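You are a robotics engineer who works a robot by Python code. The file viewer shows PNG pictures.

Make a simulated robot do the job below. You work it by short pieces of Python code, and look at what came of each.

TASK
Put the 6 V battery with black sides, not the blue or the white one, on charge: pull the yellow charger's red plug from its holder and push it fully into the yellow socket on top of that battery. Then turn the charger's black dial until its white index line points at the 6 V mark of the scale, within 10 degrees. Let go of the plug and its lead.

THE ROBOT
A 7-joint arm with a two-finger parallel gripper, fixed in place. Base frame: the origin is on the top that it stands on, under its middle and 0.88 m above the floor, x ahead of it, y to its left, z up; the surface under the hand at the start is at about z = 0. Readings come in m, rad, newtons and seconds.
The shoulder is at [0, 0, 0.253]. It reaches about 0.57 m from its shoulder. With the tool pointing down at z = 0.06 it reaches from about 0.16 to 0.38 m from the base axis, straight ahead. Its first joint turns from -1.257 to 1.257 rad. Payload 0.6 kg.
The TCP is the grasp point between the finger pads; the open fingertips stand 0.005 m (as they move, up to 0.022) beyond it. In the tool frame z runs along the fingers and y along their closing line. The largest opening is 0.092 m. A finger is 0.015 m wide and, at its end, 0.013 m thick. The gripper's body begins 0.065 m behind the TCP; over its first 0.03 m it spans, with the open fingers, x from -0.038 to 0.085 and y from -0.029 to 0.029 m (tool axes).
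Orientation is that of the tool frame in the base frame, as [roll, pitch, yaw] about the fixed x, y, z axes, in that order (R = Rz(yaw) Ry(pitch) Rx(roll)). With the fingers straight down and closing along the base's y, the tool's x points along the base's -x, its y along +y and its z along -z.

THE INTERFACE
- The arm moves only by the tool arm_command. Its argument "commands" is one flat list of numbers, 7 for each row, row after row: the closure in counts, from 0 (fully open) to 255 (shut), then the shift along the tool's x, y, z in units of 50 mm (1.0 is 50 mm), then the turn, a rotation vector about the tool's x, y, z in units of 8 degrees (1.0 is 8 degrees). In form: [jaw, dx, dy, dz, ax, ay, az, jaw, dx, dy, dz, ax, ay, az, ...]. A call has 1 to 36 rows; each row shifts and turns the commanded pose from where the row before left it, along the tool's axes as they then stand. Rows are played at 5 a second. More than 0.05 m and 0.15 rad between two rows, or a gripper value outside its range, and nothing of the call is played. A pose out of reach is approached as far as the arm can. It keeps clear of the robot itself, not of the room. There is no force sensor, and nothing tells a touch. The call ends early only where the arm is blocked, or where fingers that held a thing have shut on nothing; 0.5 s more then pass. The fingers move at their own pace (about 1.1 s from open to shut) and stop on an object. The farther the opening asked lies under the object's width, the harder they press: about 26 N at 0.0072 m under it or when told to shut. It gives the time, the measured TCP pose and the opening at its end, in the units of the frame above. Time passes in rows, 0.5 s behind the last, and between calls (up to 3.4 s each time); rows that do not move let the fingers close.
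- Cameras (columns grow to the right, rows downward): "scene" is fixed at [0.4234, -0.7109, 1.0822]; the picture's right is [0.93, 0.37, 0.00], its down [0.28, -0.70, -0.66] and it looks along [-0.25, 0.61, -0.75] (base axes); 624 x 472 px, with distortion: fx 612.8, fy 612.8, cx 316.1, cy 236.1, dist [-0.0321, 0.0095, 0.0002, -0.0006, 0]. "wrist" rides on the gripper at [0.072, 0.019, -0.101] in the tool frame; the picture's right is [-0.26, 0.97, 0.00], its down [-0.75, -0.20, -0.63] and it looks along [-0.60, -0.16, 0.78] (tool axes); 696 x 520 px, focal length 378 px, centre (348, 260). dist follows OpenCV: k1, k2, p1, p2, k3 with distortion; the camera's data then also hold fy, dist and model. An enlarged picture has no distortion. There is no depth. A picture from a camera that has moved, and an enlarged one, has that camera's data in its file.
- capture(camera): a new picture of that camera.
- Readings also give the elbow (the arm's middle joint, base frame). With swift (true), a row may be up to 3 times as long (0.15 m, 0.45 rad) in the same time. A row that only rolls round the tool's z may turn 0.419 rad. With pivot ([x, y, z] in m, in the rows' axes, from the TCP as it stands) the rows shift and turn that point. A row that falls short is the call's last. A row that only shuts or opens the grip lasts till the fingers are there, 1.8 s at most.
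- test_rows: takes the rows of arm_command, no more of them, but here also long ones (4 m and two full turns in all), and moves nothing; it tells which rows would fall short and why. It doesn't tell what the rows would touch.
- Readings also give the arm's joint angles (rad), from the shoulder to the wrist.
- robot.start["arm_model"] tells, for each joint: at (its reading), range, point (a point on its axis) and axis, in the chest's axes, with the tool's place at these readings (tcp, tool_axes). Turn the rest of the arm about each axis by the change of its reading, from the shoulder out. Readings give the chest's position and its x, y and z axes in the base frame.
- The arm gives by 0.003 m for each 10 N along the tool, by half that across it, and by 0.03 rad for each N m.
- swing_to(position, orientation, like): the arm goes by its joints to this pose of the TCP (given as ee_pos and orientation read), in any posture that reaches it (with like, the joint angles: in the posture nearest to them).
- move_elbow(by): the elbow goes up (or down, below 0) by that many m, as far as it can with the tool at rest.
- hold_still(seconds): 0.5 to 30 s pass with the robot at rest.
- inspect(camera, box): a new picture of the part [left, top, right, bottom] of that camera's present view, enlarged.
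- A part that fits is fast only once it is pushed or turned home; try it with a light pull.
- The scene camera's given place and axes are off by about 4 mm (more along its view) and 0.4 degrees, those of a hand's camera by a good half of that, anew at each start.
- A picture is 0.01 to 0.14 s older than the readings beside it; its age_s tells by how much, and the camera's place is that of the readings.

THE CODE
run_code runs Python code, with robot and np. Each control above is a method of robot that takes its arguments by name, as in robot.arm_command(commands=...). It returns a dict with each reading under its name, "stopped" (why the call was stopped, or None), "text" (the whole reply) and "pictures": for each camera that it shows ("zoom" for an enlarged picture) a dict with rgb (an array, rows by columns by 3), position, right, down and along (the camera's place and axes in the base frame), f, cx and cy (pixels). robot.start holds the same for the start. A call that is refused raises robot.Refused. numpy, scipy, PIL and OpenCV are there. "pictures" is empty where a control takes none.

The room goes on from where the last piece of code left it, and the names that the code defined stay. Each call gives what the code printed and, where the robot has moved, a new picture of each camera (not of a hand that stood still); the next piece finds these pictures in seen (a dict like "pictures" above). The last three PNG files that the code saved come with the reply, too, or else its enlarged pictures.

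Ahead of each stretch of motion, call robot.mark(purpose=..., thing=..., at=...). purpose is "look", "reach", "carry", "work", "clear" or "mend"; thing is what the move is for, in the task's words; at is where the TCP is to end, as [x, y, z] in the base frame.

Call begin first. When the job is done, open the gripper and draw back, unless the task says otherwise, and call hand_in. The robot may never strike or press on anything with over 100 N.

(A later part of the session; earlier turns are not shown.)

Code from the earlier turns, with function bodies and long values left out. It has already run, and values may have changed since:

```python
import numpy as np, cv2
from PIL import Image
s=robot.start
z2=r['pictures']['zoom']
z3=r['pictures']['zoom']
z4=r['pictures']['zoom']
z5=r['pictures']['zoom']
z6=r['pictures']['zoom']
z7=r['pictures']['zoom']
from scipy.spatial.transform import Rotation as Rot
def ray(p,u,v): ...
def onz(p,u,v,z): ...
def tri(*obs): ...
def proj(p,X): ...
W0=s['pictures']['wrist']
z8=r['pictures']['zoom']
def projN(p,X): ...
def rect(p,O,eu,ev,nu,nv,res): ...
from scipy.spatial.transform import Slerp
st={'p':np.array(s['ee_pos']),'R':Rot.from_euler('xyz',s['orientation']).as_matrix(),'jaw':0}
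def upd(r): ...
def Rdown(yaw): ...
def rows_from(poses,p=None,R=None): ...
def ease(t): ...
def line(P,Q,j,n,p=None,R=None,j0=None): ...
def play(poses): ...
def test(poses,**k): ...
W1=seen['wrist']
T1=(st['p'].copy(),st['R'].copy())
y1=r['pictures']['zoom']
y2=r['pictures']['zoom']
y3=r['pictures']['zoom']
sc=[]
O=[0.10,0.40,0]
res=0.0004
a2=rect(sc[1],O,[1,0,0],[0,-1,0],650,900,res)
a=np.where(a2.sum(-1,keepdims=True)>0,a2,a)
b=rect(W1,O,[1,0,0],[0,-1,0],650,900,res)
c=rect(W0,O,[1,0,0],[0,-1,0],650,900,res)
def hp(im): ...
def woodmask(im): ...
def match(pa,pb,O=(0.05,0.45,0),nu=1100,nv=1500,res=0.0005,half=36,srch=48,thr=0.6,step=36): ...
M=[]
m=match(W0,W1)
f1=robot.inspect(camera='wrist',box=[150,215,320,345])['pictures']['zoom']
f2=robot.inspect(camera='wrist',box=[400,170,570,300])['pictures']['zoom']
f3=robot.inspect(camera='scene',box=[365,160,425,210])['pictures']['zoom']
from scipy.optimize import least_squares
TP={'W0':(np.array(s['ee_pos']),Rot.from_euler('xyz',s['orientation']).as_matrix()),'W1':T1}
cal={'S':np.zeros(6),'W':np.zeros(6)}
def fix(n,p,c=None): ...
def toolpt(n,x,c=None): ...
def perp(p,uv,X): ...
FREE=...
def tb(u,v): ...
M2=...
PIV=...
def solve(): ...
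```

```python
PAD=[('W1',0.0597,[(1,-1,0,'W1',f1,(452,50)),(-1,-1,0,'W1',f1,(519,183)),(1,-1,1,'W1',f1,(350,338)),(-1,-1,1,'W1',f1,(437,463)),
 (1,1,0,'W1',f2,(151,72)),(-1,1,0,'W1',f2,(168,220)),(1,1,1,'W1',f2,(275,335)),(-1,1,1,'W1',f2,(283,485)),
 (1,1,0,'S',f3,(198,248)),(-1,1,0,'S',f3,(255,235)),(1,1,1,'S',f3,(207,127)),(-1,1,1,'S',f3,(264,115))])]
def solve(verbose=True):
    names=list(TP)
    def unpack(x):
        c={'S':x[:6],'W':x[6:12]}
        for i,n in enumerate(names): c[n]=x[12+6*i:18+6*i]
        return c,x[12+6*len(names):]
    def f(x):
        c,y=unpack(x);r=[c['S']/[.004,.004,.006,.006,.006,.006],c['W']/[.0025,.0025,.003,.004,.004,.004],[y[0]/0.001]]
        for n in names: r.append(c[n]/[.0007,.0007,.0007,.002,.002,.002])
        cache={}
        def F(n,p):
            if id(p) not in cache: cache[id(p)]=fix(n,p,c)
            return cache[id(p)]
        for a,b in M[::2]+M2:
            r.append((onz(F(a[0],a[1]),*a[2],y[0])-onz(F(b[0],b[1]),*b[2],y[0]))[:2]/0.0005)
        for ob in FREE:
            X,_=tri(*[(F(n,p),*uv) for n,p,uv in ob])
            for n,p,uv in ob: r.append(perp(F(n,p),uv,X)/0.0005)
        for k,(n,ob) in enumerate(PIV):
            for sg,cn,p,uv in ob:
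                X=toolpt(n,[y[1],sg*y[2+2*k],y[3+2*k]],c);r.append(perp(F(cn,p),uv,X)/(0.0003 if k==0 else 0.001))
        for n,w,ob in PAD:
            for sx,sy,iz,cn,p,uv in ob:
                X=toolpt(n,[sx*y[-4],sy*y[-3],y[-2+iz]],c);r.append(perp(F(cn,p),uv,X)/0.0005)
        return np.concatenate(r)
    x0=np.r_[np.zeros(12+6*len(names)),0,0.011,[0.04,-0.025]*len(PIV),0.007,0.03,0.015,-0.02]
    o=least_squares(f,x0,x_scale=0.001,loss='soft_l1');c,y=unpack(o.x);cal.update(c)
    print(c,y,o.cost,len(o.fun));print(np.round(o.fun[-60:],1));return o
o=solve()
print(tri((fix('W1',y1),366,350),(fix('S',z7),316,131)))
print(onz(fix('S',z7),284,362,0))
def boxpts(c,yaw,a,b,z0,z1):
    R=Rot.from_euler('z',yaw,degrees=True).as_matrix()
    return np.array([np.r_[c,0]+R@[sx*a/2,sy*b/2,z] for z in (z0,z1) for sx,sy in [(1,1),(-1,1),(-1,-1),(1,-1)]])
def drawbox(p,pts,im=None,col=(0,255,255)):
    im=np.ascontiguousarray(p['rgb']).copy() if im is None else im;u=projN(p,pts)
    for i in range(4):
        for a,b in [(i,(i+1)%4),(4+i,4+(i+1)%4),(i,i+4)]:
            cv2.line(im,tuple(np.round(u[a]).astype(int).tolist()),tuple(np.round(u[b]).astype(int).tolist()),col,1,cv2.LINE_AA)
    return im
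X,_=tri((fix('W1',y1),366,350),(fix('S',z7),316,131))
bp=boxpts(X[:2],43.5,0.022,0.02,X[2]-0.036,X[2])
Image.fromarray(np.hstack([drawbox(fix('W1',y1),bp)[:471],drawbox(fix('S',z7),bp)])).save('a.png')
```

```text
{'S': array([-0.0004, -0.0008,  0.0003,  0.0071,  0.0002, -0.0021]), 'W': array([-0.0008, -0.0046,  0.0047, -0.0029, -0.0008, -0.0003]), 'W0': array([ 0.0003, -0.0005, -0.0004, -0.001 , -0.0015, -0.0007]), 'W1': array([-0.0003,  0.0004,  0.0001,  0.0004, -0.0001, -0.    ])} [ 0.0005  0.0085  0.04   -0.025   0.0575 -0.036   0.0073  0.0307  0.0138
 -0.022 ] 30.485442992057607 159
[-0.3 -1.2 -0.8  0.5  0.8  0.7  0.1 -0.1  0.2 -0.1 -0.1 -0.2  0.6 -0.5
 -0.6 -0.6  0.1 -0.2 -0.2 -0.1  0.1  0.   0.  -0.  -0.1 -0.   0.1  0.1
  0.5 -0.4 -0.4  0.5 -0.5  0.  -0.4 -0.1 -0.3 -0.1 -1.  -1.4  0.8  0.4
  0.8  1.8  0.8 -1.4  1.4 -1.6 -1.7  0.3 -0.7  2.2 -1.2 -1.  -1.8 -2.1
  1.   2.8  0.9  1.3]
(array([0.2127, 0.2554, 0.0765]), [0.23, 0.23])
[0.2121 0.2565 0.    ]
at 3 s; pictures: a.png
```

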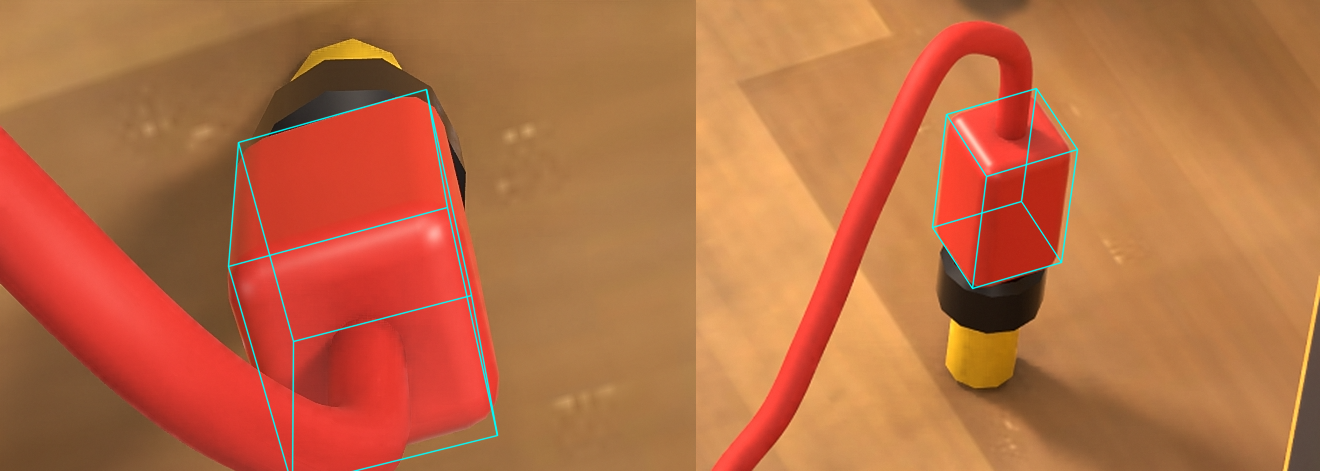

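```python
G=np.array([0.2130,0.2558,0.067])
robot.mark(purpose='reach',thing="the yellow charger's red plug",at=G.tolist())
p0=st['p'].copy();ps=[]
for i,(P,Q,j) in enumerate(line(G,Rdown(44),125,7)):
    t=ease(min(1,(i+1)/4));P=P.copy();P[:2]=p0[:2]+(G[:2]-p0[:2])*t;ps.append((P,Q,j))
ps.append((G,Rdown(44),255))
r=play(ps)
g1=robot.inspect(camera='scene',box=[355,190,420,245])['pictures']['zoom']
g2=robot.inspect(camera='wrist',box=[270,130,450,290])['pictures']['zoom']
```

```text
stopped None t 5.5 p [0.2121 0.2557 0.0676] rpy [3.139, 0.009, -2.375] w 0.0223 q [-0.808, 0.934, 0.166, 1.288, 0.216, 0.906, -0.033]
at 6 s; pictures: scene, wrist, 027_zoom.png, 028_zoom.png
```

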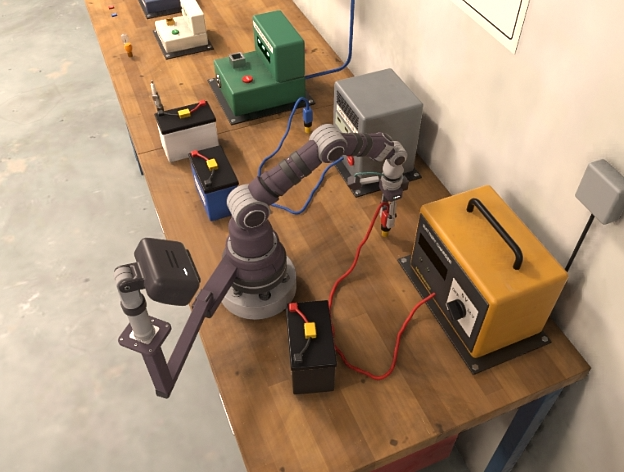

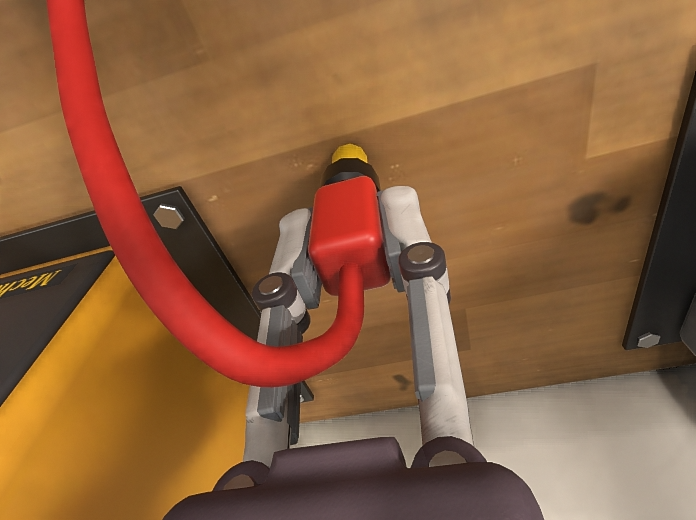

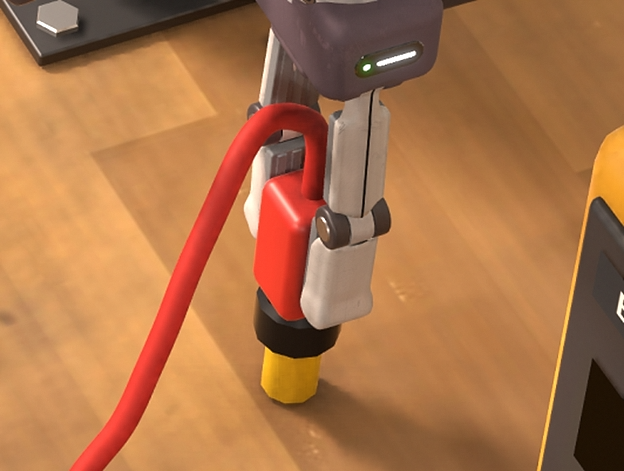

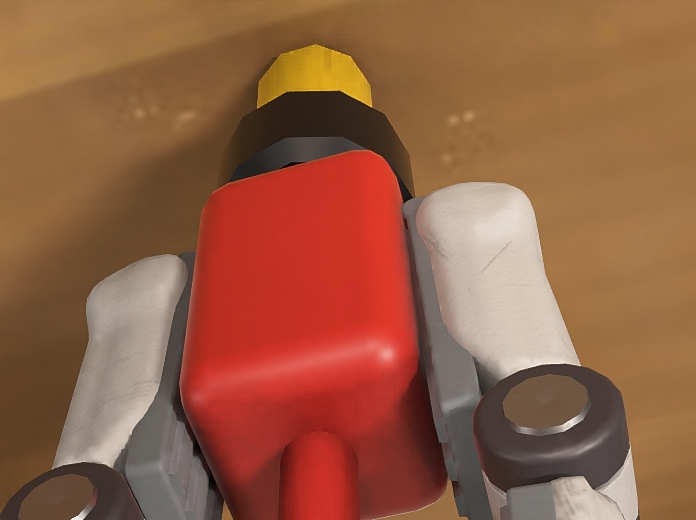

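```python
W2=seen['wrist'];TP['W2']=(st['p'].copy(),st['R'].copy())
U=st['p']+[0,0,0.075]
robot.mark(purpose='work',thing="pull the red plug from its holder",at=U.tolist())
r=play(line(U,st['R'],255,9))
h1=robot.inspect(camera='scene',box=[355,175,425,245])['pictures']['zoom']
h2=robot.inspect(camera='wrist',box=[260,70,460,290])['pictures']['zoom']
h3=robot.inspect(camera='scene',box=[285,310,335,350])['pictures']['zoom']
```

```text
stopped None t 7.7 p [0.2111 0.2539 0.142 ] rpy [3.137, 0.009, -2.375] w 0.0223 q [-0.831, 0.752, 0.136, 1.201, 0.237, 1.173, -0.058]
at 8 s; pictures: scene, wrist, 031_zoom.png, 032_zoom.png, 033_zoom.png
```

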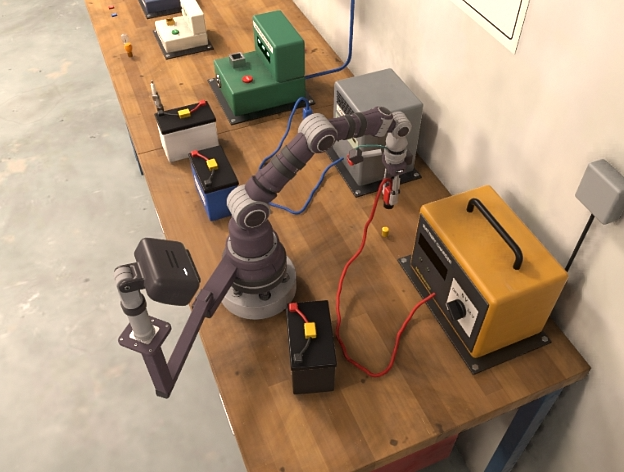

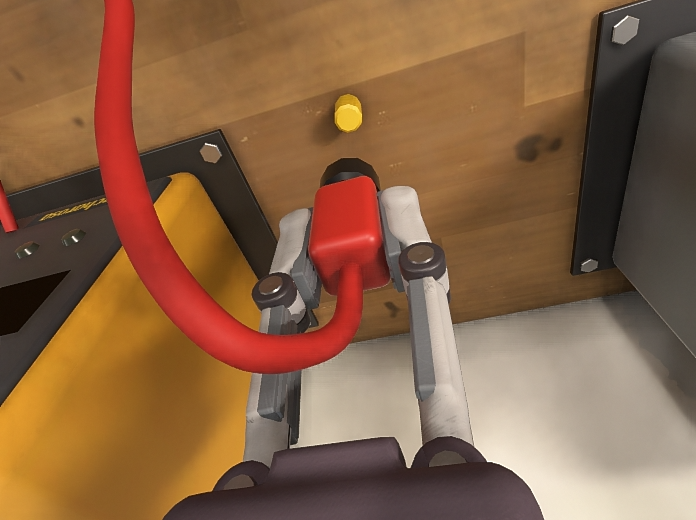

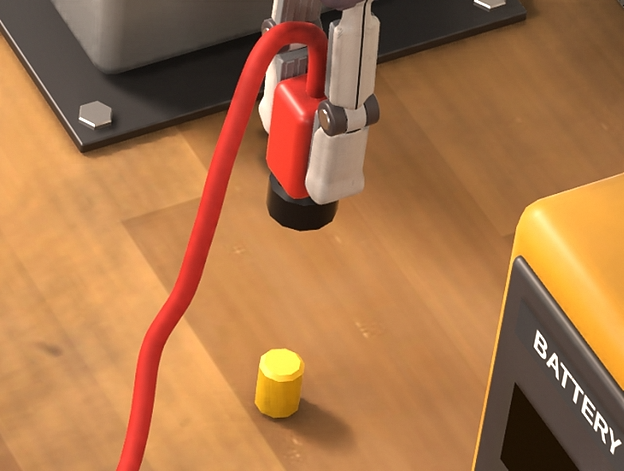

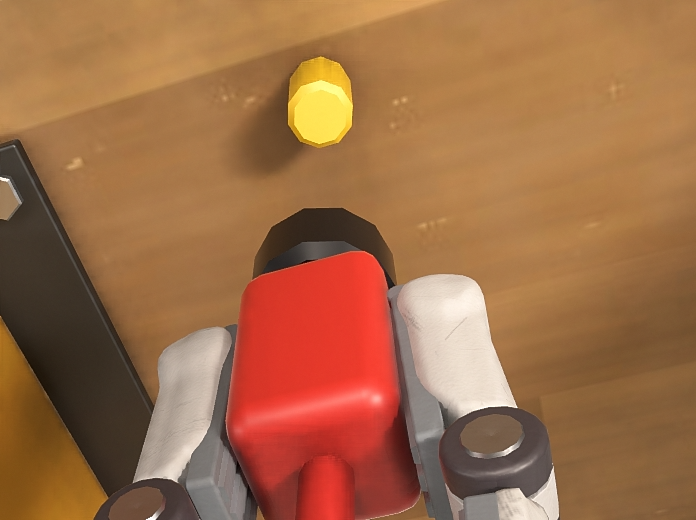

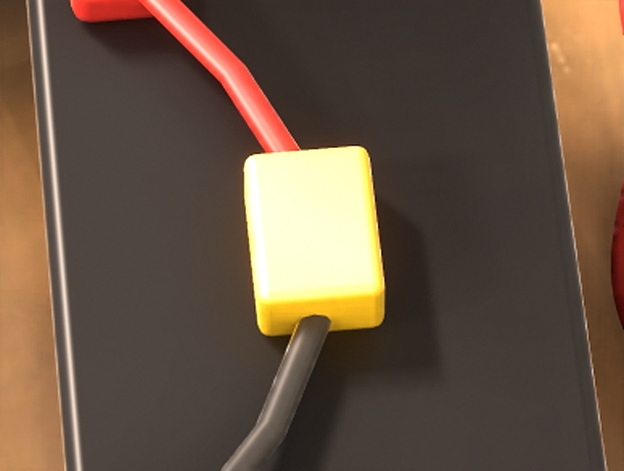

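```python
W3=seen['wrist'];TP['W3']=(st['p'].copy(),st['R'].copy())
for n,w in [('W2',W2),('W3',W3)]:
    for nb,pb in [('W1',W1),('S',sc[1]),('S',h1)]:
        m=match(pb,w,step=54);print(n,nb,len(m))
        for x in m: M.append(((nb,pb,x[0]),(n,w,x[1])))
o=solve()
k1=robot.inspect(camera='scene',box=[372,220,400,242])['pictures']['zoom']
k2=robot.inspect(camera='scene',box=[375,190,405,214])['pictures']['zoom']
k3=robot.inspect(camera='wrist',box=[300,85,400,190])['pictures']['zoom']
```

```text
W2 W1 4
W2 S 0
W2 S 0
W3 W1 3
W3 S 2
W3 S 1
{'S': array([-0.0002, -0.0006,  0.001 ,  0.0071, -0.0001, -0.0025]), 'W': array([-0.0008, -0.0046,  0.0048, -0.003 , -0.0009, -0.0006]), 'W0': array([ 0.0002, -0.0005, -0.0005, -0.001 , -0.0011, -0.0005]), 'W1': array([-0.0006,  0.0001,  0.0001,  0.0003,  0.    ,  0.0001]), 'W2': array([-0.0003,  0.0001, -0.0001, -0.0001,  0.0003,  0.0001]), 'W3': array([ 0.0008,  0.0002,  0.0002,  0.0003, -0.0006, -0.0004])} [ 0.0005  0.0085  0.04   -0.0249  0.0574 -0.036   0.0073  0.0307  0.0138
 -0.022 ] 31.75703906054634 181
[-0.3 -1.2 -0.7  0.5  0.8  0.7  0.1 -0.1  0.2 -0.2 -0.2 -0.2  0.6 -0.5
 -0.6 -0.6  0.1 -0.2 -0.2 -0.1  0.2  0.   0.1 -0.1 -0.1 -0.1  0.2  0.1
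  0.5 -0.4 -0.4  0.6 -0.5  0.  -0.4 -0.  -0.3 -0.2 -1.  -1.4  0.8  0.4
  0.8  1.8  0.9 -1.4  1.5 -1.6 -1.7  0.4 -0.7  2.2 -1.1 -1.  -1.8 -2.1
  1.   2.8  0.9  1.3]
at 8 s; pictures: 035_zoom.png, 036_zoom.png, 037_zoom.png
```

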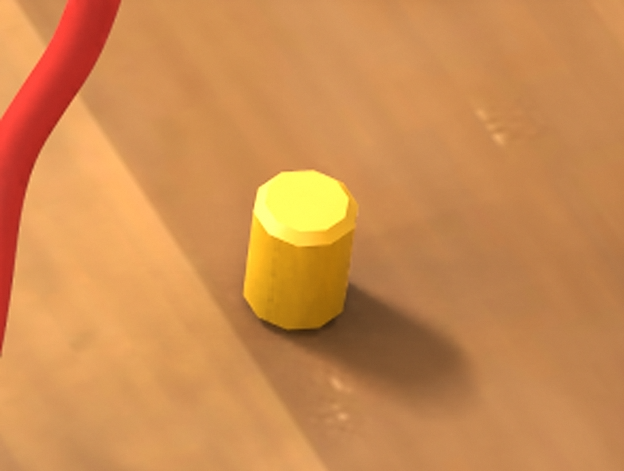

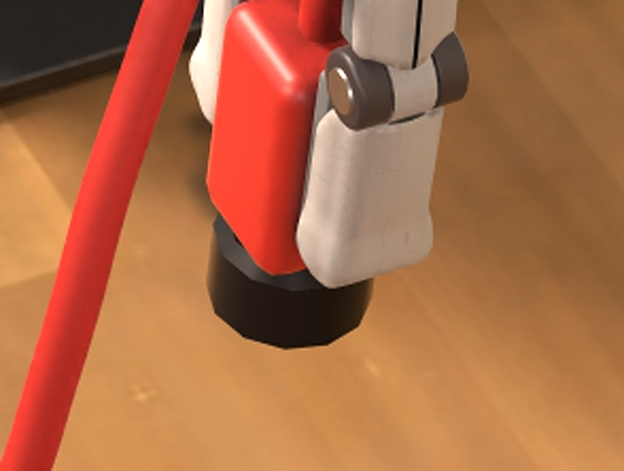

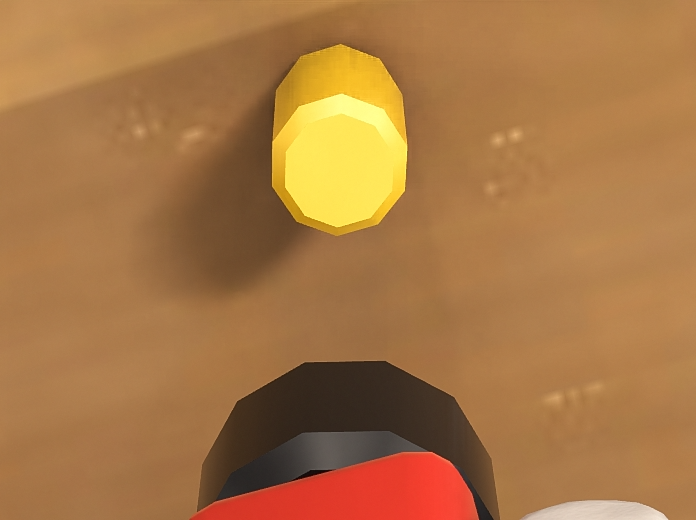

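```python
PT,e=tri((fix('S',k1),305,201),(fix('W3',k3),339,171));print('post top',PT,e)
def circ(c,r,n=48,R=np.eye(3)):
    t=np.linspace(0,2*np.pi,n);return np.array(c)+(np.c_[r*np.cos(t),r*np.sin(t),0*t])@R.T
def poly(p,pts,im=None,col=(0,255,255)):
    im=np.ascontiguousarray(p['rgb']).copy() if im is None else im
    cv2.polylines(im,[np.round(projN(p,pts)*16).astype(np.int32)],False,col,1,cv2.LINE_AA,4);return im
d=toolpt('W3',[0,0,0.035])-toolpt('W2',[0,0,0.035]);print(d, toolpt('W2',[0,0,0.04]))
ims=[]
for p in [fix('S',k1),fix('S',k2),fix('W3',k3),fix('S',z7)]:
    im=None
    dd=d if p['f']!=z7['f'] else 0*d
    for c,rr in [([*PT[:2],0.0015],.008),([*PT[:2],PT[2]-0.0015],.008),(np.r_[PT[:2],0.027]+dd,.0122),(np.r_[PT[:2],0.040]+dd,.0122)]:
        im=poly(p,circ(c,rr),im)
    ims.append(im[:471,:624])
Image.fromarray(np.vstack([np.hstack(ims[:2]),np.hstack(ims[2:])])).save('a.png')
for a,b in [((246,157),(304,152)),((366,148),(449,265)),((380,290),(335,413)),((258,300),(197,306))]:
    print('sock',tri((fix('S',z6),*a),(fix('W0',z4),*b)))
for a,b in [((345,80),(272,70)),((376,330),(169,189)),((198,343),(76,122))]:
    print('bat',tri((fix('S',z2),*a),(fix('W0',W0),*b)))
```

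```text
post top [0.212  0.2548 0.0217] [0.09, 0.09]
[ 0.0001 -0.0015  0.0747] [0.212  0.2561 0.0275]
sock (array([ 0.1636, -0.121 ,  0.1199]), [0.0, 0.0])
sock (array([ 0.18  , -0.1116,  0.1186]), [0.37, 0.37])
sock (array([ 0.1921, -0.1352,  0.1184]), [0.17, 0.17])
sock (array([ 0.1756, -0.1442,  0.1189]), [0.24, 0.24])
bat (array([ 0.1815, -0.0457,  0.1051]), [1.38, 1.38])
bat (array([ 0.2467, -0.1717,  0.1051]), [0.34, 0.34])
bat (array([ 0.1743, -0.2092,  0.1067]), [0.19, 0.19])
at 8 s; pictures: a.png
```

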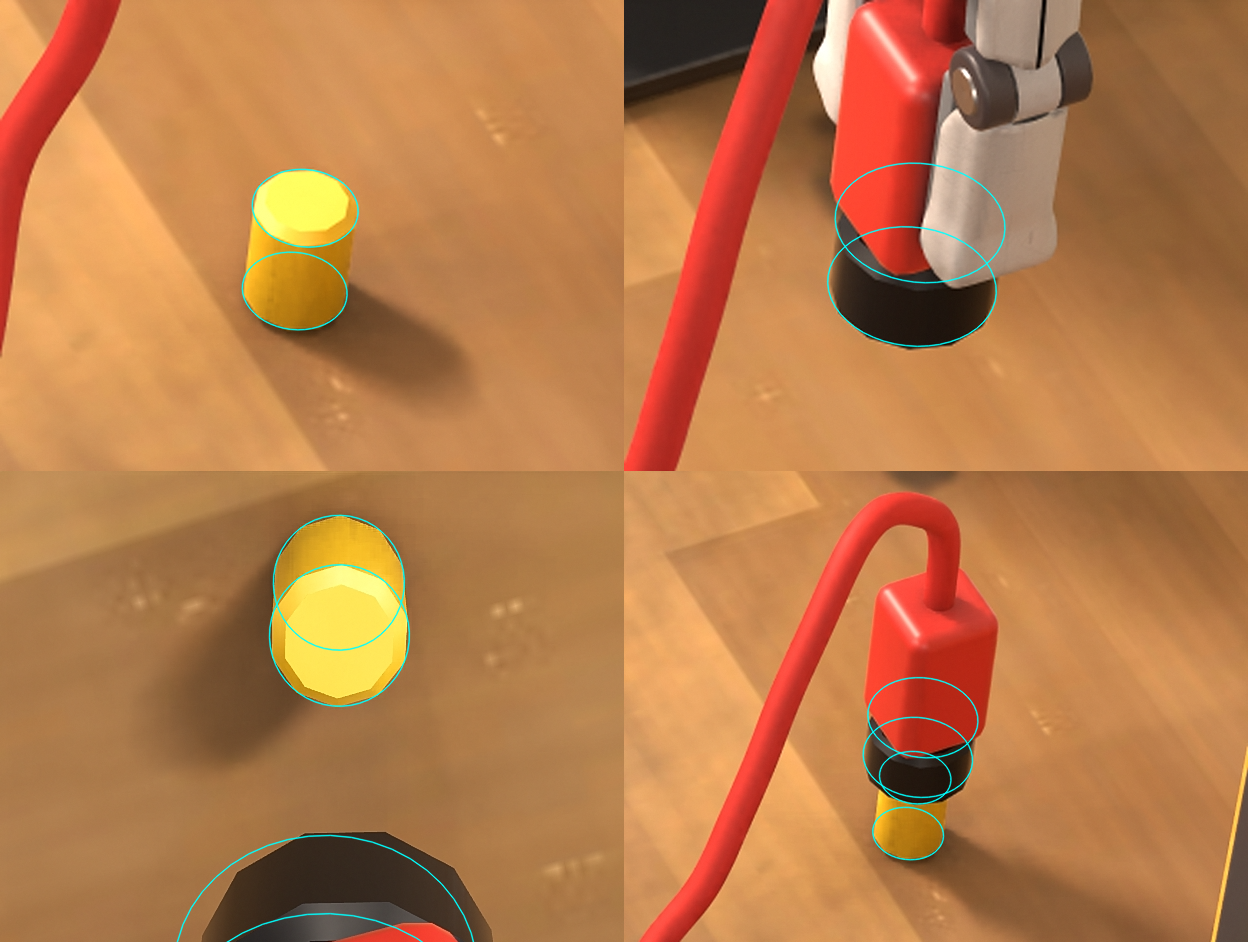

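```python
def avg(cam,box,n=4):
    ps=[robot.inspect(camera=cam,box=box)['pictures']['zoom'] for _ in range(n)]
    q=dict(ps[0]);q['fl']=np.mean([p['rgb'] for p in ps],0);q['rgb']=q['fl'].astype(np.uint8);return q
def gam(p,g=0.45): return (255*(p.get('fl',p['rgb'])/255.)**g).astype(np.uint8)
a=avg('wrist',[312,150,388,205]);b=avg('scene',[379,195,399,211]);c=avg('scene',[292,100,324,138])
Image.fromarray(gam(a)).save('a.png');Image.fromarray(gam(b)).save('b.png');Image.fromarray(np.hstack([gam(z7,0.6),gam(c,0.6)])).save('c.png')
```

```text
at 8 s; pictures: a.png, b.png, c.png
```

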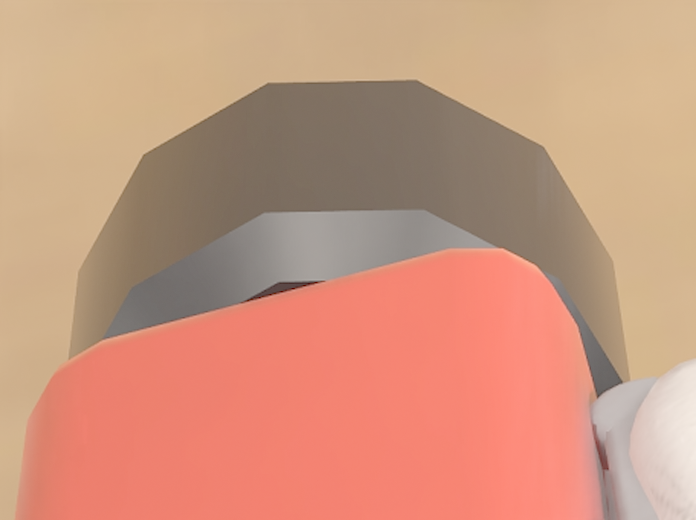

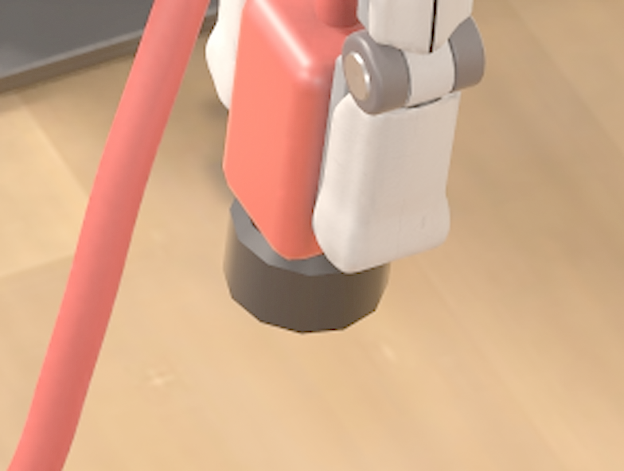

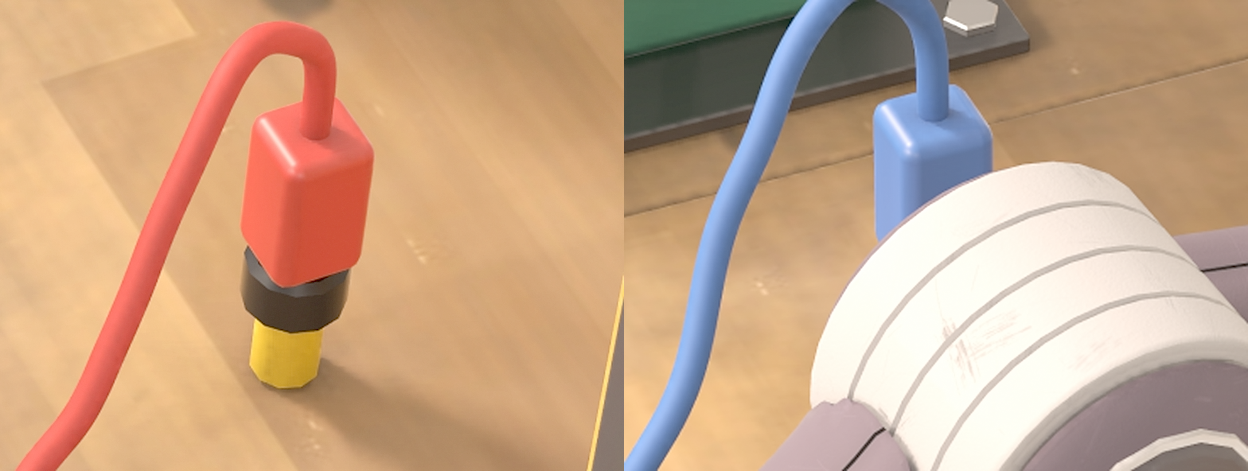

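```python
def bez(Ps,Q,j,n,R=None,j0=None):
    R=st['R'] if R is None else R;j0=st['jaw'] if j0 is None else j0
    sl=Slerp([0,1],Rot.from_matrix([R,Q]));out=[]
    for i in range(1,n+1):
        t=ease(i/n);A=np.array(Ps,float)
        while len(A)>1:A=A[:-1]*(1-t)+A[1:]*t
        out.append((A[0],sl(t).as_matrix(),round(j0+(j-j0)*i/n)))
    return out
A=[0.178,-0.128,0.225]
ps=bez([st['p'],[0.21,0.2,0.225],[0.29,0.0,0.235],A],Rdown(-62.8),255,24)
test(ps+[(np.array([0.178,-0.128,0.15]),Rdown(-62.8),255)])
robot.mark(purpose='carry',thing="the red plug, to the yellow socket on the black battery",at=A)
r=play(ps)
m1=robot.inspect(camera='wrist',box=[280,100,420,205])['pictures']['zoom']
m2=robot.inspect(camera='scene',box=[270,275,360,350])['pictures']['zoom']
```

```text
every row is in reach
stopped None t 12.9 p [ 0.1803 -0.1266  0.2287] rpy [3.14, 0.003, 2.05] w 0.0223 q [0.548, 0.044, -0.075, 1.805, -0.016, 1.29, 0.482]
at 13 s; pictures: scene, wrist, 052_zoom.png, 053_zoom.png
```

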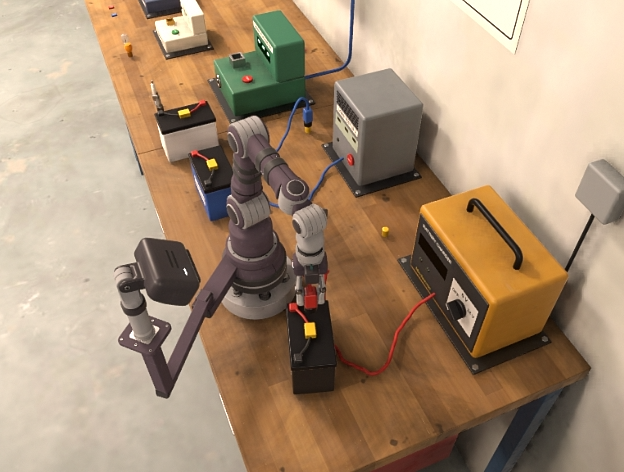

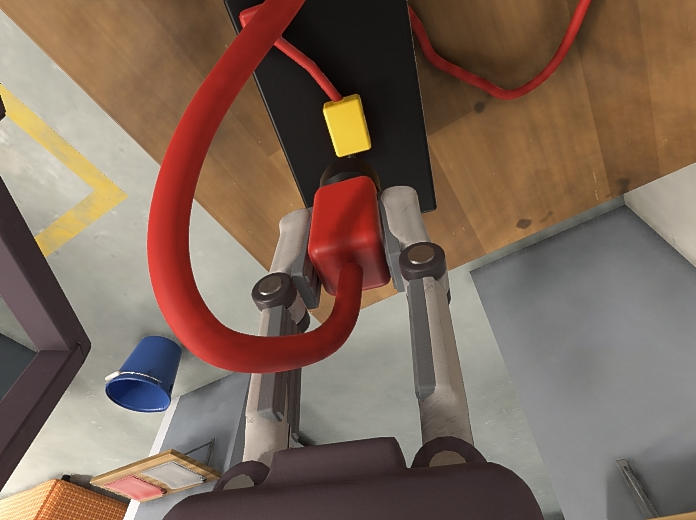

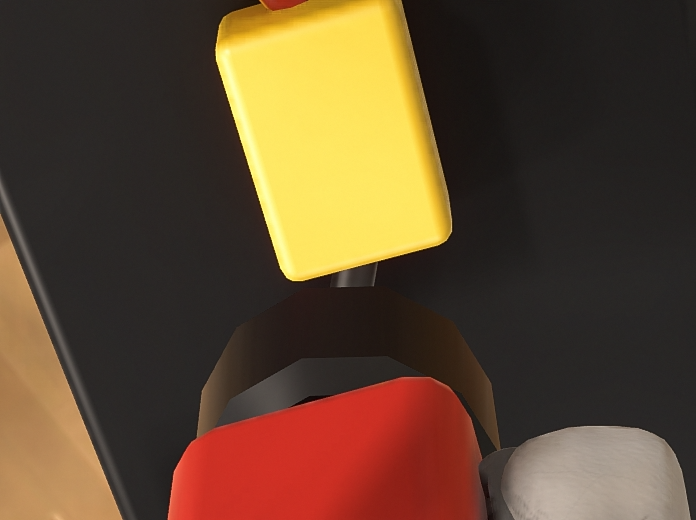

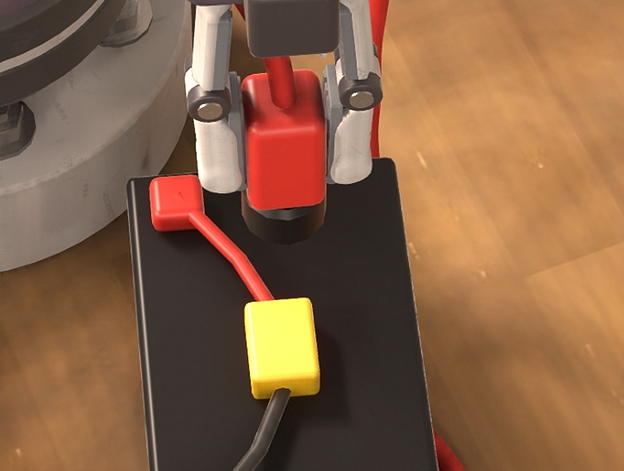

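```python
W4=seen['wrist'];TP['W4']=(st['p'].copy(),st['R'].copy())
for n,w in [('W0',W0),('W1',W1),('W2',W2),('W3',W3),('W4',W4)]:
    p,R=TP[n];print(n,R.T@(w['position']-p),R.T@w['right'],R.T@w['along'])
sc3=robot.inspect(camera='scene',box=[310,350,420,433])['pictures']['zoom']
for nb,pb in [('W0',W0),('S',sc[2]),('S',sc3)]:
    m=match(pb,W4,O=(0.0,0.15,0),nv=1100,step=45);print(nb,len(m))
    for x in m: M.append(((nb,pb,x[0]),('W4',W4,x[1])))
n1=robot.inspect(camera='wrist',box=[290,80,406,167])['pictures']['zoom']
n2=robot.inspect(camera='wrist',box=[240,160,460,325])['pictures']['zoom']
n3=robot.inspect(camera='scene',box=[280,280,340,342])['pictures']['zoom']
```

```text
W0 [ 0.0711  0.0196 -0.1022] [-0.2608  0.9655 -0.0012] [-0.6037 -0.1621  0.7806]
W1 [ 0.07    0.019  -0.1025] [-0.262   0.9651  0.    ] [-0.6048 -0.1642  0.7793]
W2 [ 0.0705  0.0178 -0.1021] [-0.2621  0.9651 -0.0003] [-0.604  -0.1637  0.7799]
W3 [ 0.0692  0.0201 -0.1014] [-0.2621  0.9651  0.0024] [-0.6036 -0.1659  0.7798]
W4 [ 0.0693  0.0198 -0.1015] [-0.2626  0.9649 -0.0012] [-0.602  -0.1628  0.7817]
W0 28
S 1
S 7
at 13 s; pictures: 056_zoom.png, 057_zoom.png, 058_zoom.png
```

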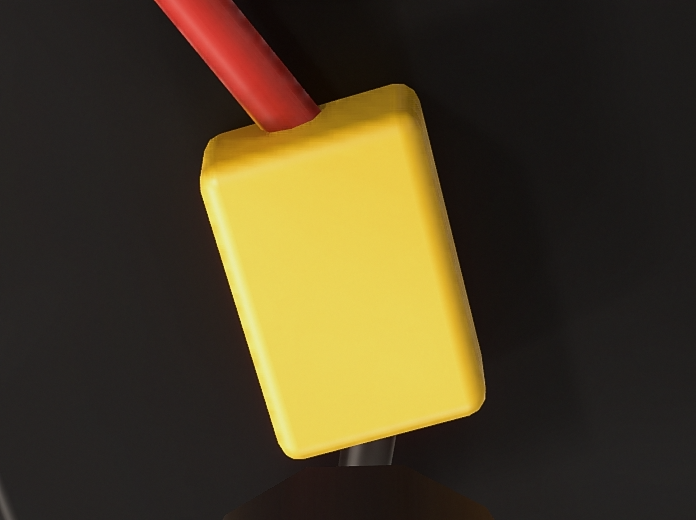

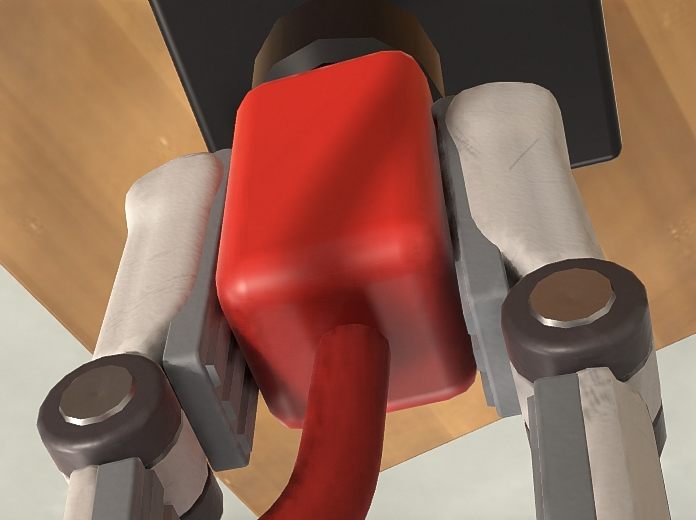

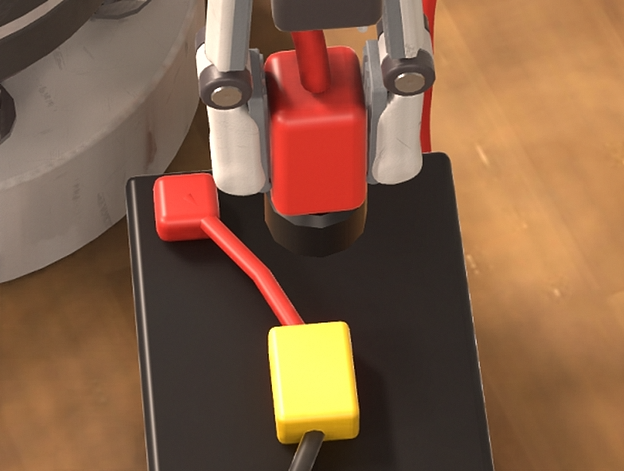

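```python
WS={'W0':W0,'W1':W1,'W2':W2,'W3':W3,'W4':W4}
RD={n:TP[n] for n in WS}
def camR(w): return Rot.from_matrix(np.array([w['right'],w['down'],w['along']]).T).as_matrix()
mt=np.mean([RD[n][1].T@(w['position']-RD[n][0]) for n,w in WS.items()],0)
mR=Rot.from_matrix([RD[n][1].T@camR(w) for n,w in WS.items()]).mean().as_matrix()
def toolfromcam(w):
    R=camR(w)@mR.T;return w['position']-R@mt,R
for n,w in WS.items(): TP[n]=toolfromcam(w);print(n,TP[n][0],RD[n][0])
PIV=[('W1',[(1,-1,'W1',f1,(214,386)),(1,1,'W1',f2,(430,321)),(1,-1,'S',f3,(343,323)),(1,1,'S',f3,(189,99))]),
     ('W4',[(1,-1,'W4',n2,(97,390)),(1,1,'W4',n2,(572,294)),(-1,-1,'S',n3,(226,97)),(-1,1,'S',n3,(409,84))])]
FREE.append([('S',k1,(305,201)),('W3',k3,(339,171))])
def solve():
    names=list(TP)
    def unpack(x):
        c={'S':x[:6],'W':x[6:12]}
        for i,n in enumerate(names): c[n]=x[12+6*i:18+6*i]
        return c,x[12+6*len(names):]
    def f(x):
        c,y=unpack(x);r=[c['S']/[.004,.004,.006,.006,.006,.006],c['W']/[.0025,.0025,.003,.004,.004,.004],[y[0]/0.001]]
        for n in names: r.append(c[n]/[.0007,.0007,.0007,.002,.002,.002])
        cache={}
        def F(n,p):
            if id(p) not in cache: cache[id(p)]=fix(n,p,c)
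            return cache[id(p)]
        for a,b in M[::2]+M2:
            r.append((onz(F(a[0],a[1]),*a[2],y[0])-onz(F(b[0],b[1]),*b[2],y[0]))[:2]/0.0004)
        for ob in FREE:
            X,_=tri(*[(F(n,p),*uv) for n,p,uv in ob])
            for n,p,uv in ob: r.append(perp(F(n,p),uv,X)/0.0004)
        for k,(n,ob) in enumerate(PIV):
            for sx,sg,cn,p,uv in ob:
                X=toolpt(n,[sx*y[1],sg*y[2+2*k],y[3+2*k]],c);r.append(perp(F(cn,p),uv,X)/0.0002)
        return np.concatenate(r)
    x0=np.r_[np.zeros(12+6*len(names)),0,0.009,[0.04,-0.025]*len(PIV)]
    o=least_squares(f,x0,x_scale=0.001,loss='soft_l1');c,y=unpack(o.x);cal.update(c)
    print(c,y,o.cost,len(o.fun));print(np.round(o.fun[-42:],1));return o
o=solve()
def ymask(p):
    im=p['rgb'].astype(int);m=((im[...,0]>120)&(im[...,1]>0.62*im[...,0])&(im[...,2]<0.8*im[...,1])).astype(np.uint8)
    return m
def hullpts(m,seed):
    m=cv2.morphologyEx(m,cv2.MORPH_OPEN,np.ones((5,5),np.uint8))
    n,l=cv2.connectedComponents(m);ys,xs=np.nonzero(l==l[seed[1],seed[0]]);return cv2.convexHull(np.c_[xs,ys].astype(np.float32))[:,0]
ang=np.linspace(0,2*np.pi,72,endpoint=False);DIR=np.c_[np.cos(ang),np.sin(ang)]
sph=np.array([[np.cos(a)*np.cos(b),np.sin(a)*np.cos(b),np.sin(b)] for a in np.linspace(0,2*np.pi,16,endpoint=False) for b in np.linspace(-np.pi/2,np.pi/2,9)])
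obs=[(fix('W4',n1),hullpts(ymask(n1),(340,280))),(fix('S',z6),hullpts(ymask(z6),(310,230))),(fix('W0',z4),hullpts(ymask(z4),(340,280))),(fix('S',n3),hullpts(ymask(n3),(310,380)))]
def fs(x):
    r=x[7];bp=boxpts(x[:2],x[2],x[3]-2*r,x[4]-2*r,x[5]+r,x[6]-r);P=(bp[:,None]+r*sph).reshape(-1,3);out=[]
    for p,h in obs:
        out.append(((projN(p,P)@DIR.T).max(0)-((h+0.5)@DIR.T).max(0)-0.5)*((bp[0]-p['position'])@p['along'])/p['f']*1000)
    return np.concatenate(out)
o=least_squares(fs,[0.178,-0.128,-62.8,0.03,0.02,0.106,0.12,0.002],x_scale=[.001,.001,1,.001,.001,.001,.001,.001]);print(o.x,np.std(o.fun));SK=o.x
PT,e=tri((fix('S',k1),305,201),(fix('W3',k3),339,171));print('post top',PT,e)
def tool(n):
    p=toolpt(n,[0,0,0]);return p,np.array([toolpt(n,v)-p for v in np.eye(3)]).T
p,R=tool('W2');TIP=R.T@(PT-p);print('post top in the tool frame at grasp',TIP)
print('now',toolpt('W4',TIP),tool('W4'))
ims=[]
for n,cn,p in [('W4','S',n3),('W4','W4',m1),('W3','S',k2),('W2','S',g1)]:
    im=None;p=fix(cn,p)
    for dz,rr in [(-0.004,.012),(-0.016,.012)]:
        im=poly(p,circ(toolpt(n,TIP+[0,0,dz]),rr),im)
    ims.append(im[:471,:624])
Image.fromarray(np.vstack([np.hstack(ims[:2]),np.hstack(ims[2:])])).save('a.png')
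```

```text
W0 [0.2025 0.0065 0.311 ] [0.2036 0.0059 0.3108]
W1 [0.218  0.2505 0.155 ] [0.2176 0.2506 0.1543]
W2 [0.2128 0.2544 0.0678] [0.2121 0.2557 0.0676]
W3 [0.2113 0.2549 0.1416] [0.2111 0.2539 0.142 ]
W4 [ 0.1811 -0.1268  0.2281] [ 0.1803 -0.1266  0.2287]
{'S': array([ 0.0013, -0.0014,  0.002 ,  0.0062, -0.0005, -0.0045]), 'W': array([-0.0012, -0.0047,  0.0058, -0.0045,  0.0007, -0.0019]), 'W0': array([ 0.0005, -0.0001, -0.0007,  0.0002, -0.0018, -0.0003]), 'W1': array([-0.0004,  0.0002,  0.0005, -0.0004,  0.0007,  0.0003]), 'W2': array([-0.0001,  0.0002,  0.0001,  0.0001,  0.0001, -0.0001]), 'W3': array([ 0.001 ,  0.0002,  0.0005,  0.    , -0.0008, -0.0004]), 'W4': array([-0.0007, -0.0006, -0.001 ,  0.0004,  0.0003,  0.0005])} [ 0.0005  0.0083  0.0398 -0.0238  0.0206 -0.0183] 26.673727500564823 207
[-1.   0.7  1.   0.9  0.1 -0.2  0.   0.   0.1 -0.1  0.6 -0.5 -0.5 -0.6
  0.1 -0.3 -0.3 -0.2  0.1  0.   0.1 -0.1  0.2 -0.  -0.  -0.2 -0.5 -0.2
  0.3  0.5  0.1 -0.4 -0.2  1.2  0.6  0.2 -0.3 -0.3 -0.2  0.4  0.5 -0.8]
[  0.1796  -0.1259 -74.4249  -0.015    0.0056   0.0883   0.1329  -0.0075] 16.40421931190625
post top [0.2128 0.2549 0.0218] [0.07, 0.07]
post top in the tool frame at grasp [0.0001 0.     0.0461]
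now [ 0.1806 -0.1273  0.181 ] (array([ 0.1804, -0.1274,  0.2271]), array([[-0.4609,  0.8874,  0.0032],
       [ 0.8874,  0.4609,  0.0009],
       [-0.0006,  0.0032, -1.    ]]))
at 13 s; pictures: a.png
```

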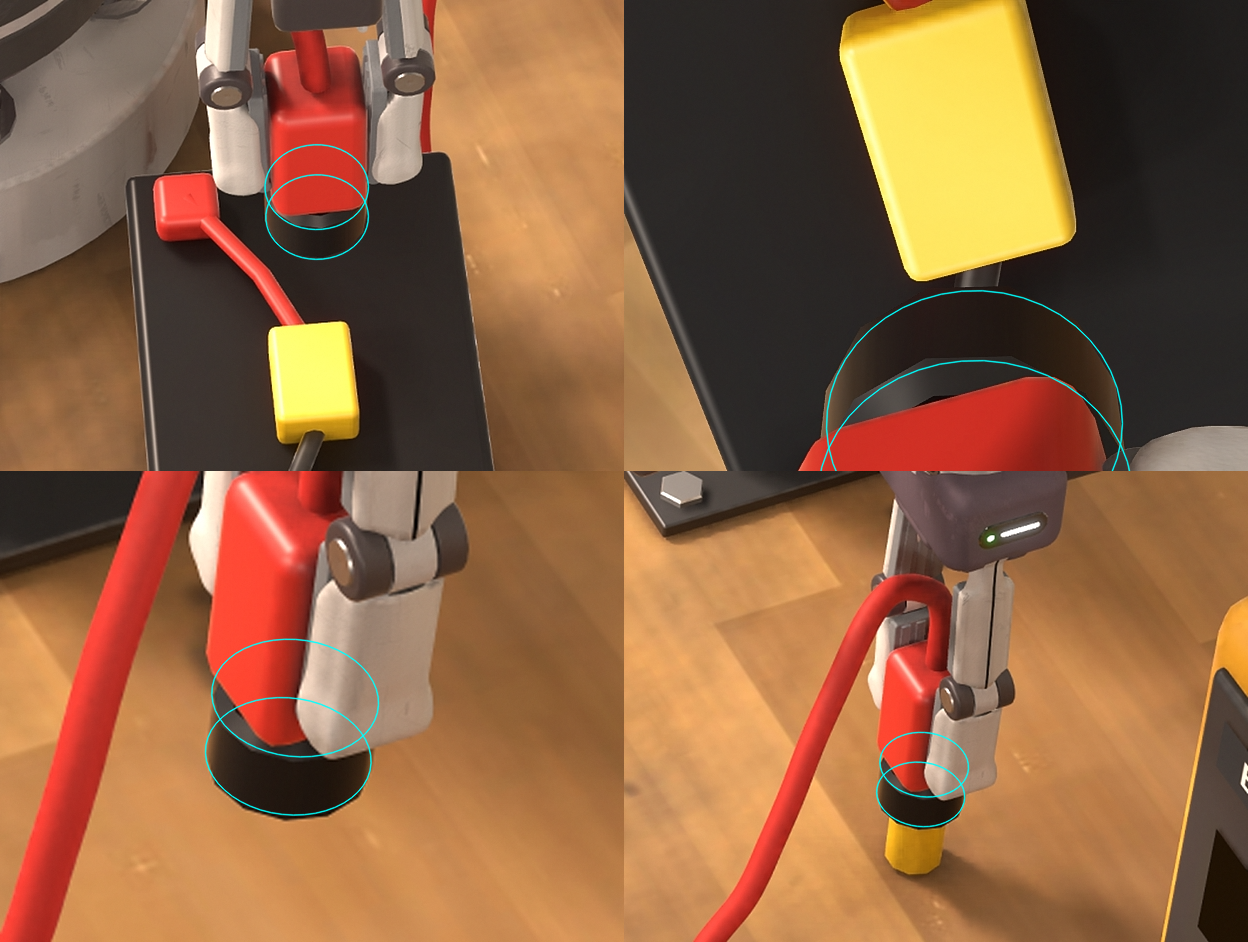

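```python
def ymask(p):
    im=p['rgb'].astype(int);return ((im[...,0]>110)&(im[...,1]>0.62*im[...,0])&(im[...,2]<0.85*im[...,1])|((im[...,0]>240)&(im[...,1]>240))).astype(np.uint8)
obs=[(fix('W4',n1),hullpts(ymask(n1),(340,280))),(fix('S',z6),hullpts(ymask(z6),(310,230))),(fix('W0',z4),hullpts(ymask(z4),(340,280))),(fix('S',n3),hullpts(ymask(n3),(310,380)))]
for p,h in obs: print(h.min(0),h.max(0))
Image.fromarray(np.hstack([255*ymask(p)[:471] for p,h in obs])).save('a.png')
o=least_squares(fs,[0.178,-0.128,-62.8,0.03,0.02,0.106,0.12,0.002],x_scale=[.001,.001,1,.001,.001,.001,.001,.001]);print(o.x,np.std(o.fun));SK=o.x
```

```text
[200.  84.] [485. 458.]
[243. 146.] [384. 335.]
[196. 131.] [473. 421.]
[268. 321.] [358. 442.]
[  0.1796  -0.1277 -62.0143   0.0275   0.0201   0.1078   0.1213   0.0021] 0.2082382619924068
at 13 s; pictures: none, as the robot has not moved
```

```python
def rel(dp,j,n,dR=None):
    Q=st['R'] if dR is None else dR@st['R']
    return line(st['p']+np.array(dp),Q,j,n)
p,R=tool('W4')
tgt=np.array([SK[0],SK[1],SK[6]+0.0461+0.007])-R[:,0]*0.0003
robot.mark(purpose='carry',thing="the red plug, to the yellow socket on the black battery",at=tgt.tolist())
r=play(rel(tgt-p,255,7,Rdown(-62.2)@R.T))
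def look(box=[282,295,340,345]):
    a=robot.inspect(camera='scene',box=box)['pictures']['zoom']
    b=robot.inspect(camera='wrist',box=[260,100,440,235])['pictures']['zoom']
    print('tool from cam',toolfromcam(b)[0]);return a,b
a5,b5=look()
```

```text
stopped None t 14.6 p [ 0.1798 -0.1262  0.1738] rpy [-3.135, 0.001, 2.052] w 0.0223 q [0.539, 0.126, -0.073, 2.0, -0.007, 1.018, 0.483]
tool from cam [ 0.1796 -0.1248  0.1739]
at 15 s; pictures: scene, wrist, 060_zoom.png, 061_zoom.png
```

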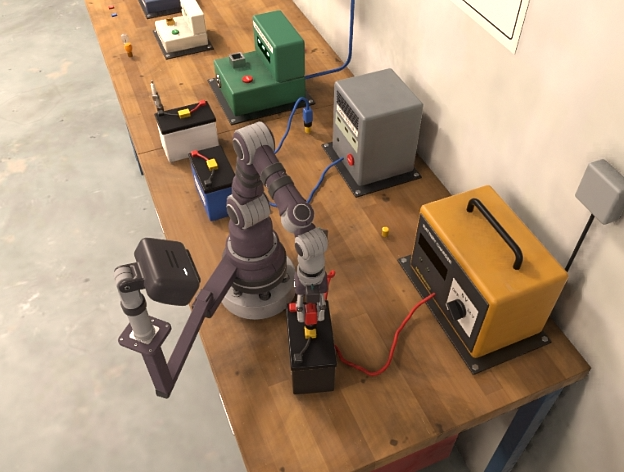

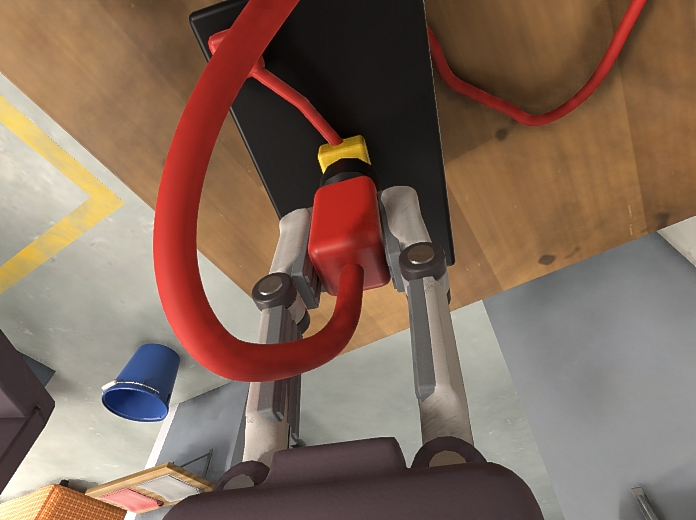

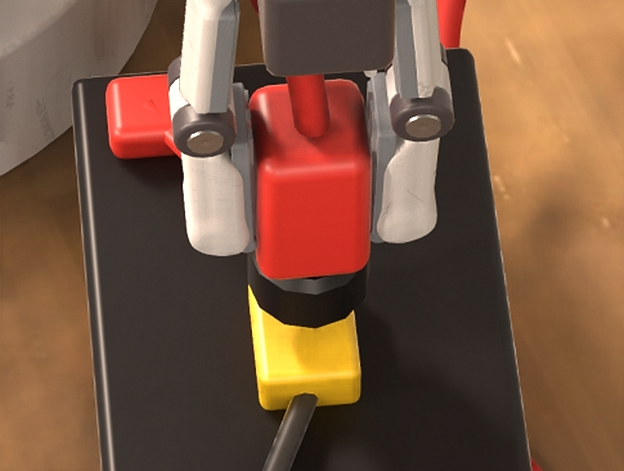

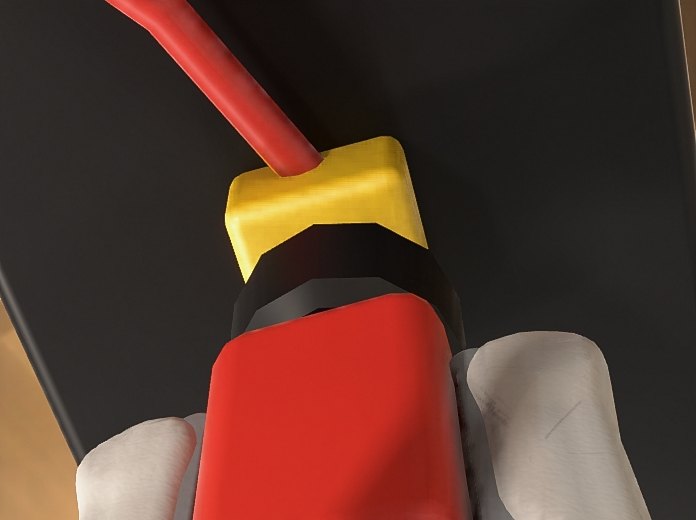

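```python
PV=np.array([0.0083,0.0206,-0.0183])
def locate(n,w,spiv=None,sock=None,ref='W4',**kw):
    WS[n]=w;TP[n]=toolfromcam(w)
    kw=kw or dict(O=(0.1,0.05,0),nu=800,nv=800,step=30,srch=20)
    m=match(WS[ref],w,**kw);pr=fix(ref,WS[ref]);Xs=[onz(pr,*x[0],0.0005) for x in m]
    if sock is not None:
        h=hullpts(ymask(sock[0]),sock[1]);r=SK[7];bp=boxpts(SK[:2],SK[2],SK[3]-2*r,SK[4]-2*r,SK[5]+r,SK[6]-r);P=(bp[:,None]+r*sph).reshape(-1,3)
        D=DIR[(ang>np.radians(180))&(ang<np.radians(325))][::3]
    def f(x):
        c=dict(cal);c[n]=x;r=[x/[.001,.001,.001,.002,.002,.002]];q=fix(n,w,c)
        for X,mm in zip(Xs,m): r.append(perp(q,mm[1],X)/0.0004)
        if spiv:
            ps=fix('S',spiv[0])
            for sg,uv in zip((-1,1),spiv[1:]): r.append(perp(ps,uv,toolpt(n,PV*[-1,sg,1],c))/0.0002)
        if sock is not None:
            q=fix(n,sock[0],c);r.append(((projN(q,P)@D.T).max(0)-((h+.5)@D.T).max(0)-.5)*0.16/q['f']/0.0003)
        return np.concatenate(r)
    o=least_squares(f,np.zeros(6),x_scale=.001,loss='soft_l1');cal[n]=o.x
    print(n,len(m),'cost',round(o.cost,1),len(o.fun),'tool',tool(n)[0],'z',tool(n)[1][:,2],'tip-socket mm',(toolpt(n,TIP+[.0002,0,0])-[SK[0],SK[1],SK[6]])*1000)
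locate('W5',seen['wrist'],(a5,(204,143),(423,127)),(b5,(320,200)))
```

```text
W5 47 cost 3.5 114 tool [ 0.18   -0.1251  0.1729] z [-0.0045 -0.0022 -1.    ] tip-socket mm [0.0369 2.6836 5.5317]
at 15 s; pictures: none, as the robot has not moved
```

```python
robot.mark(purpose='carry',thing="the red plug, to the yellow socket on the black battery",at=[0.1798,-0.1278,0.172])
r=play(rel([0,-0.0027,-0.001],255,2))
a6,b6=look()
```

```text
stopped None t 15.3 p [ 0.1797 -0.1293  0.1743] rpy [-3.135, 0.003, 2.052] w 0.0223 q [0.545, 0.136, -0.08, 1.988, -0.009, 1.019, 0.475]
tool from cam [ 0.1796 -0.1284  0.1731]
at 15 s; pictures: scene, wrist, 064_zoom.png, 065_zoom.png
```

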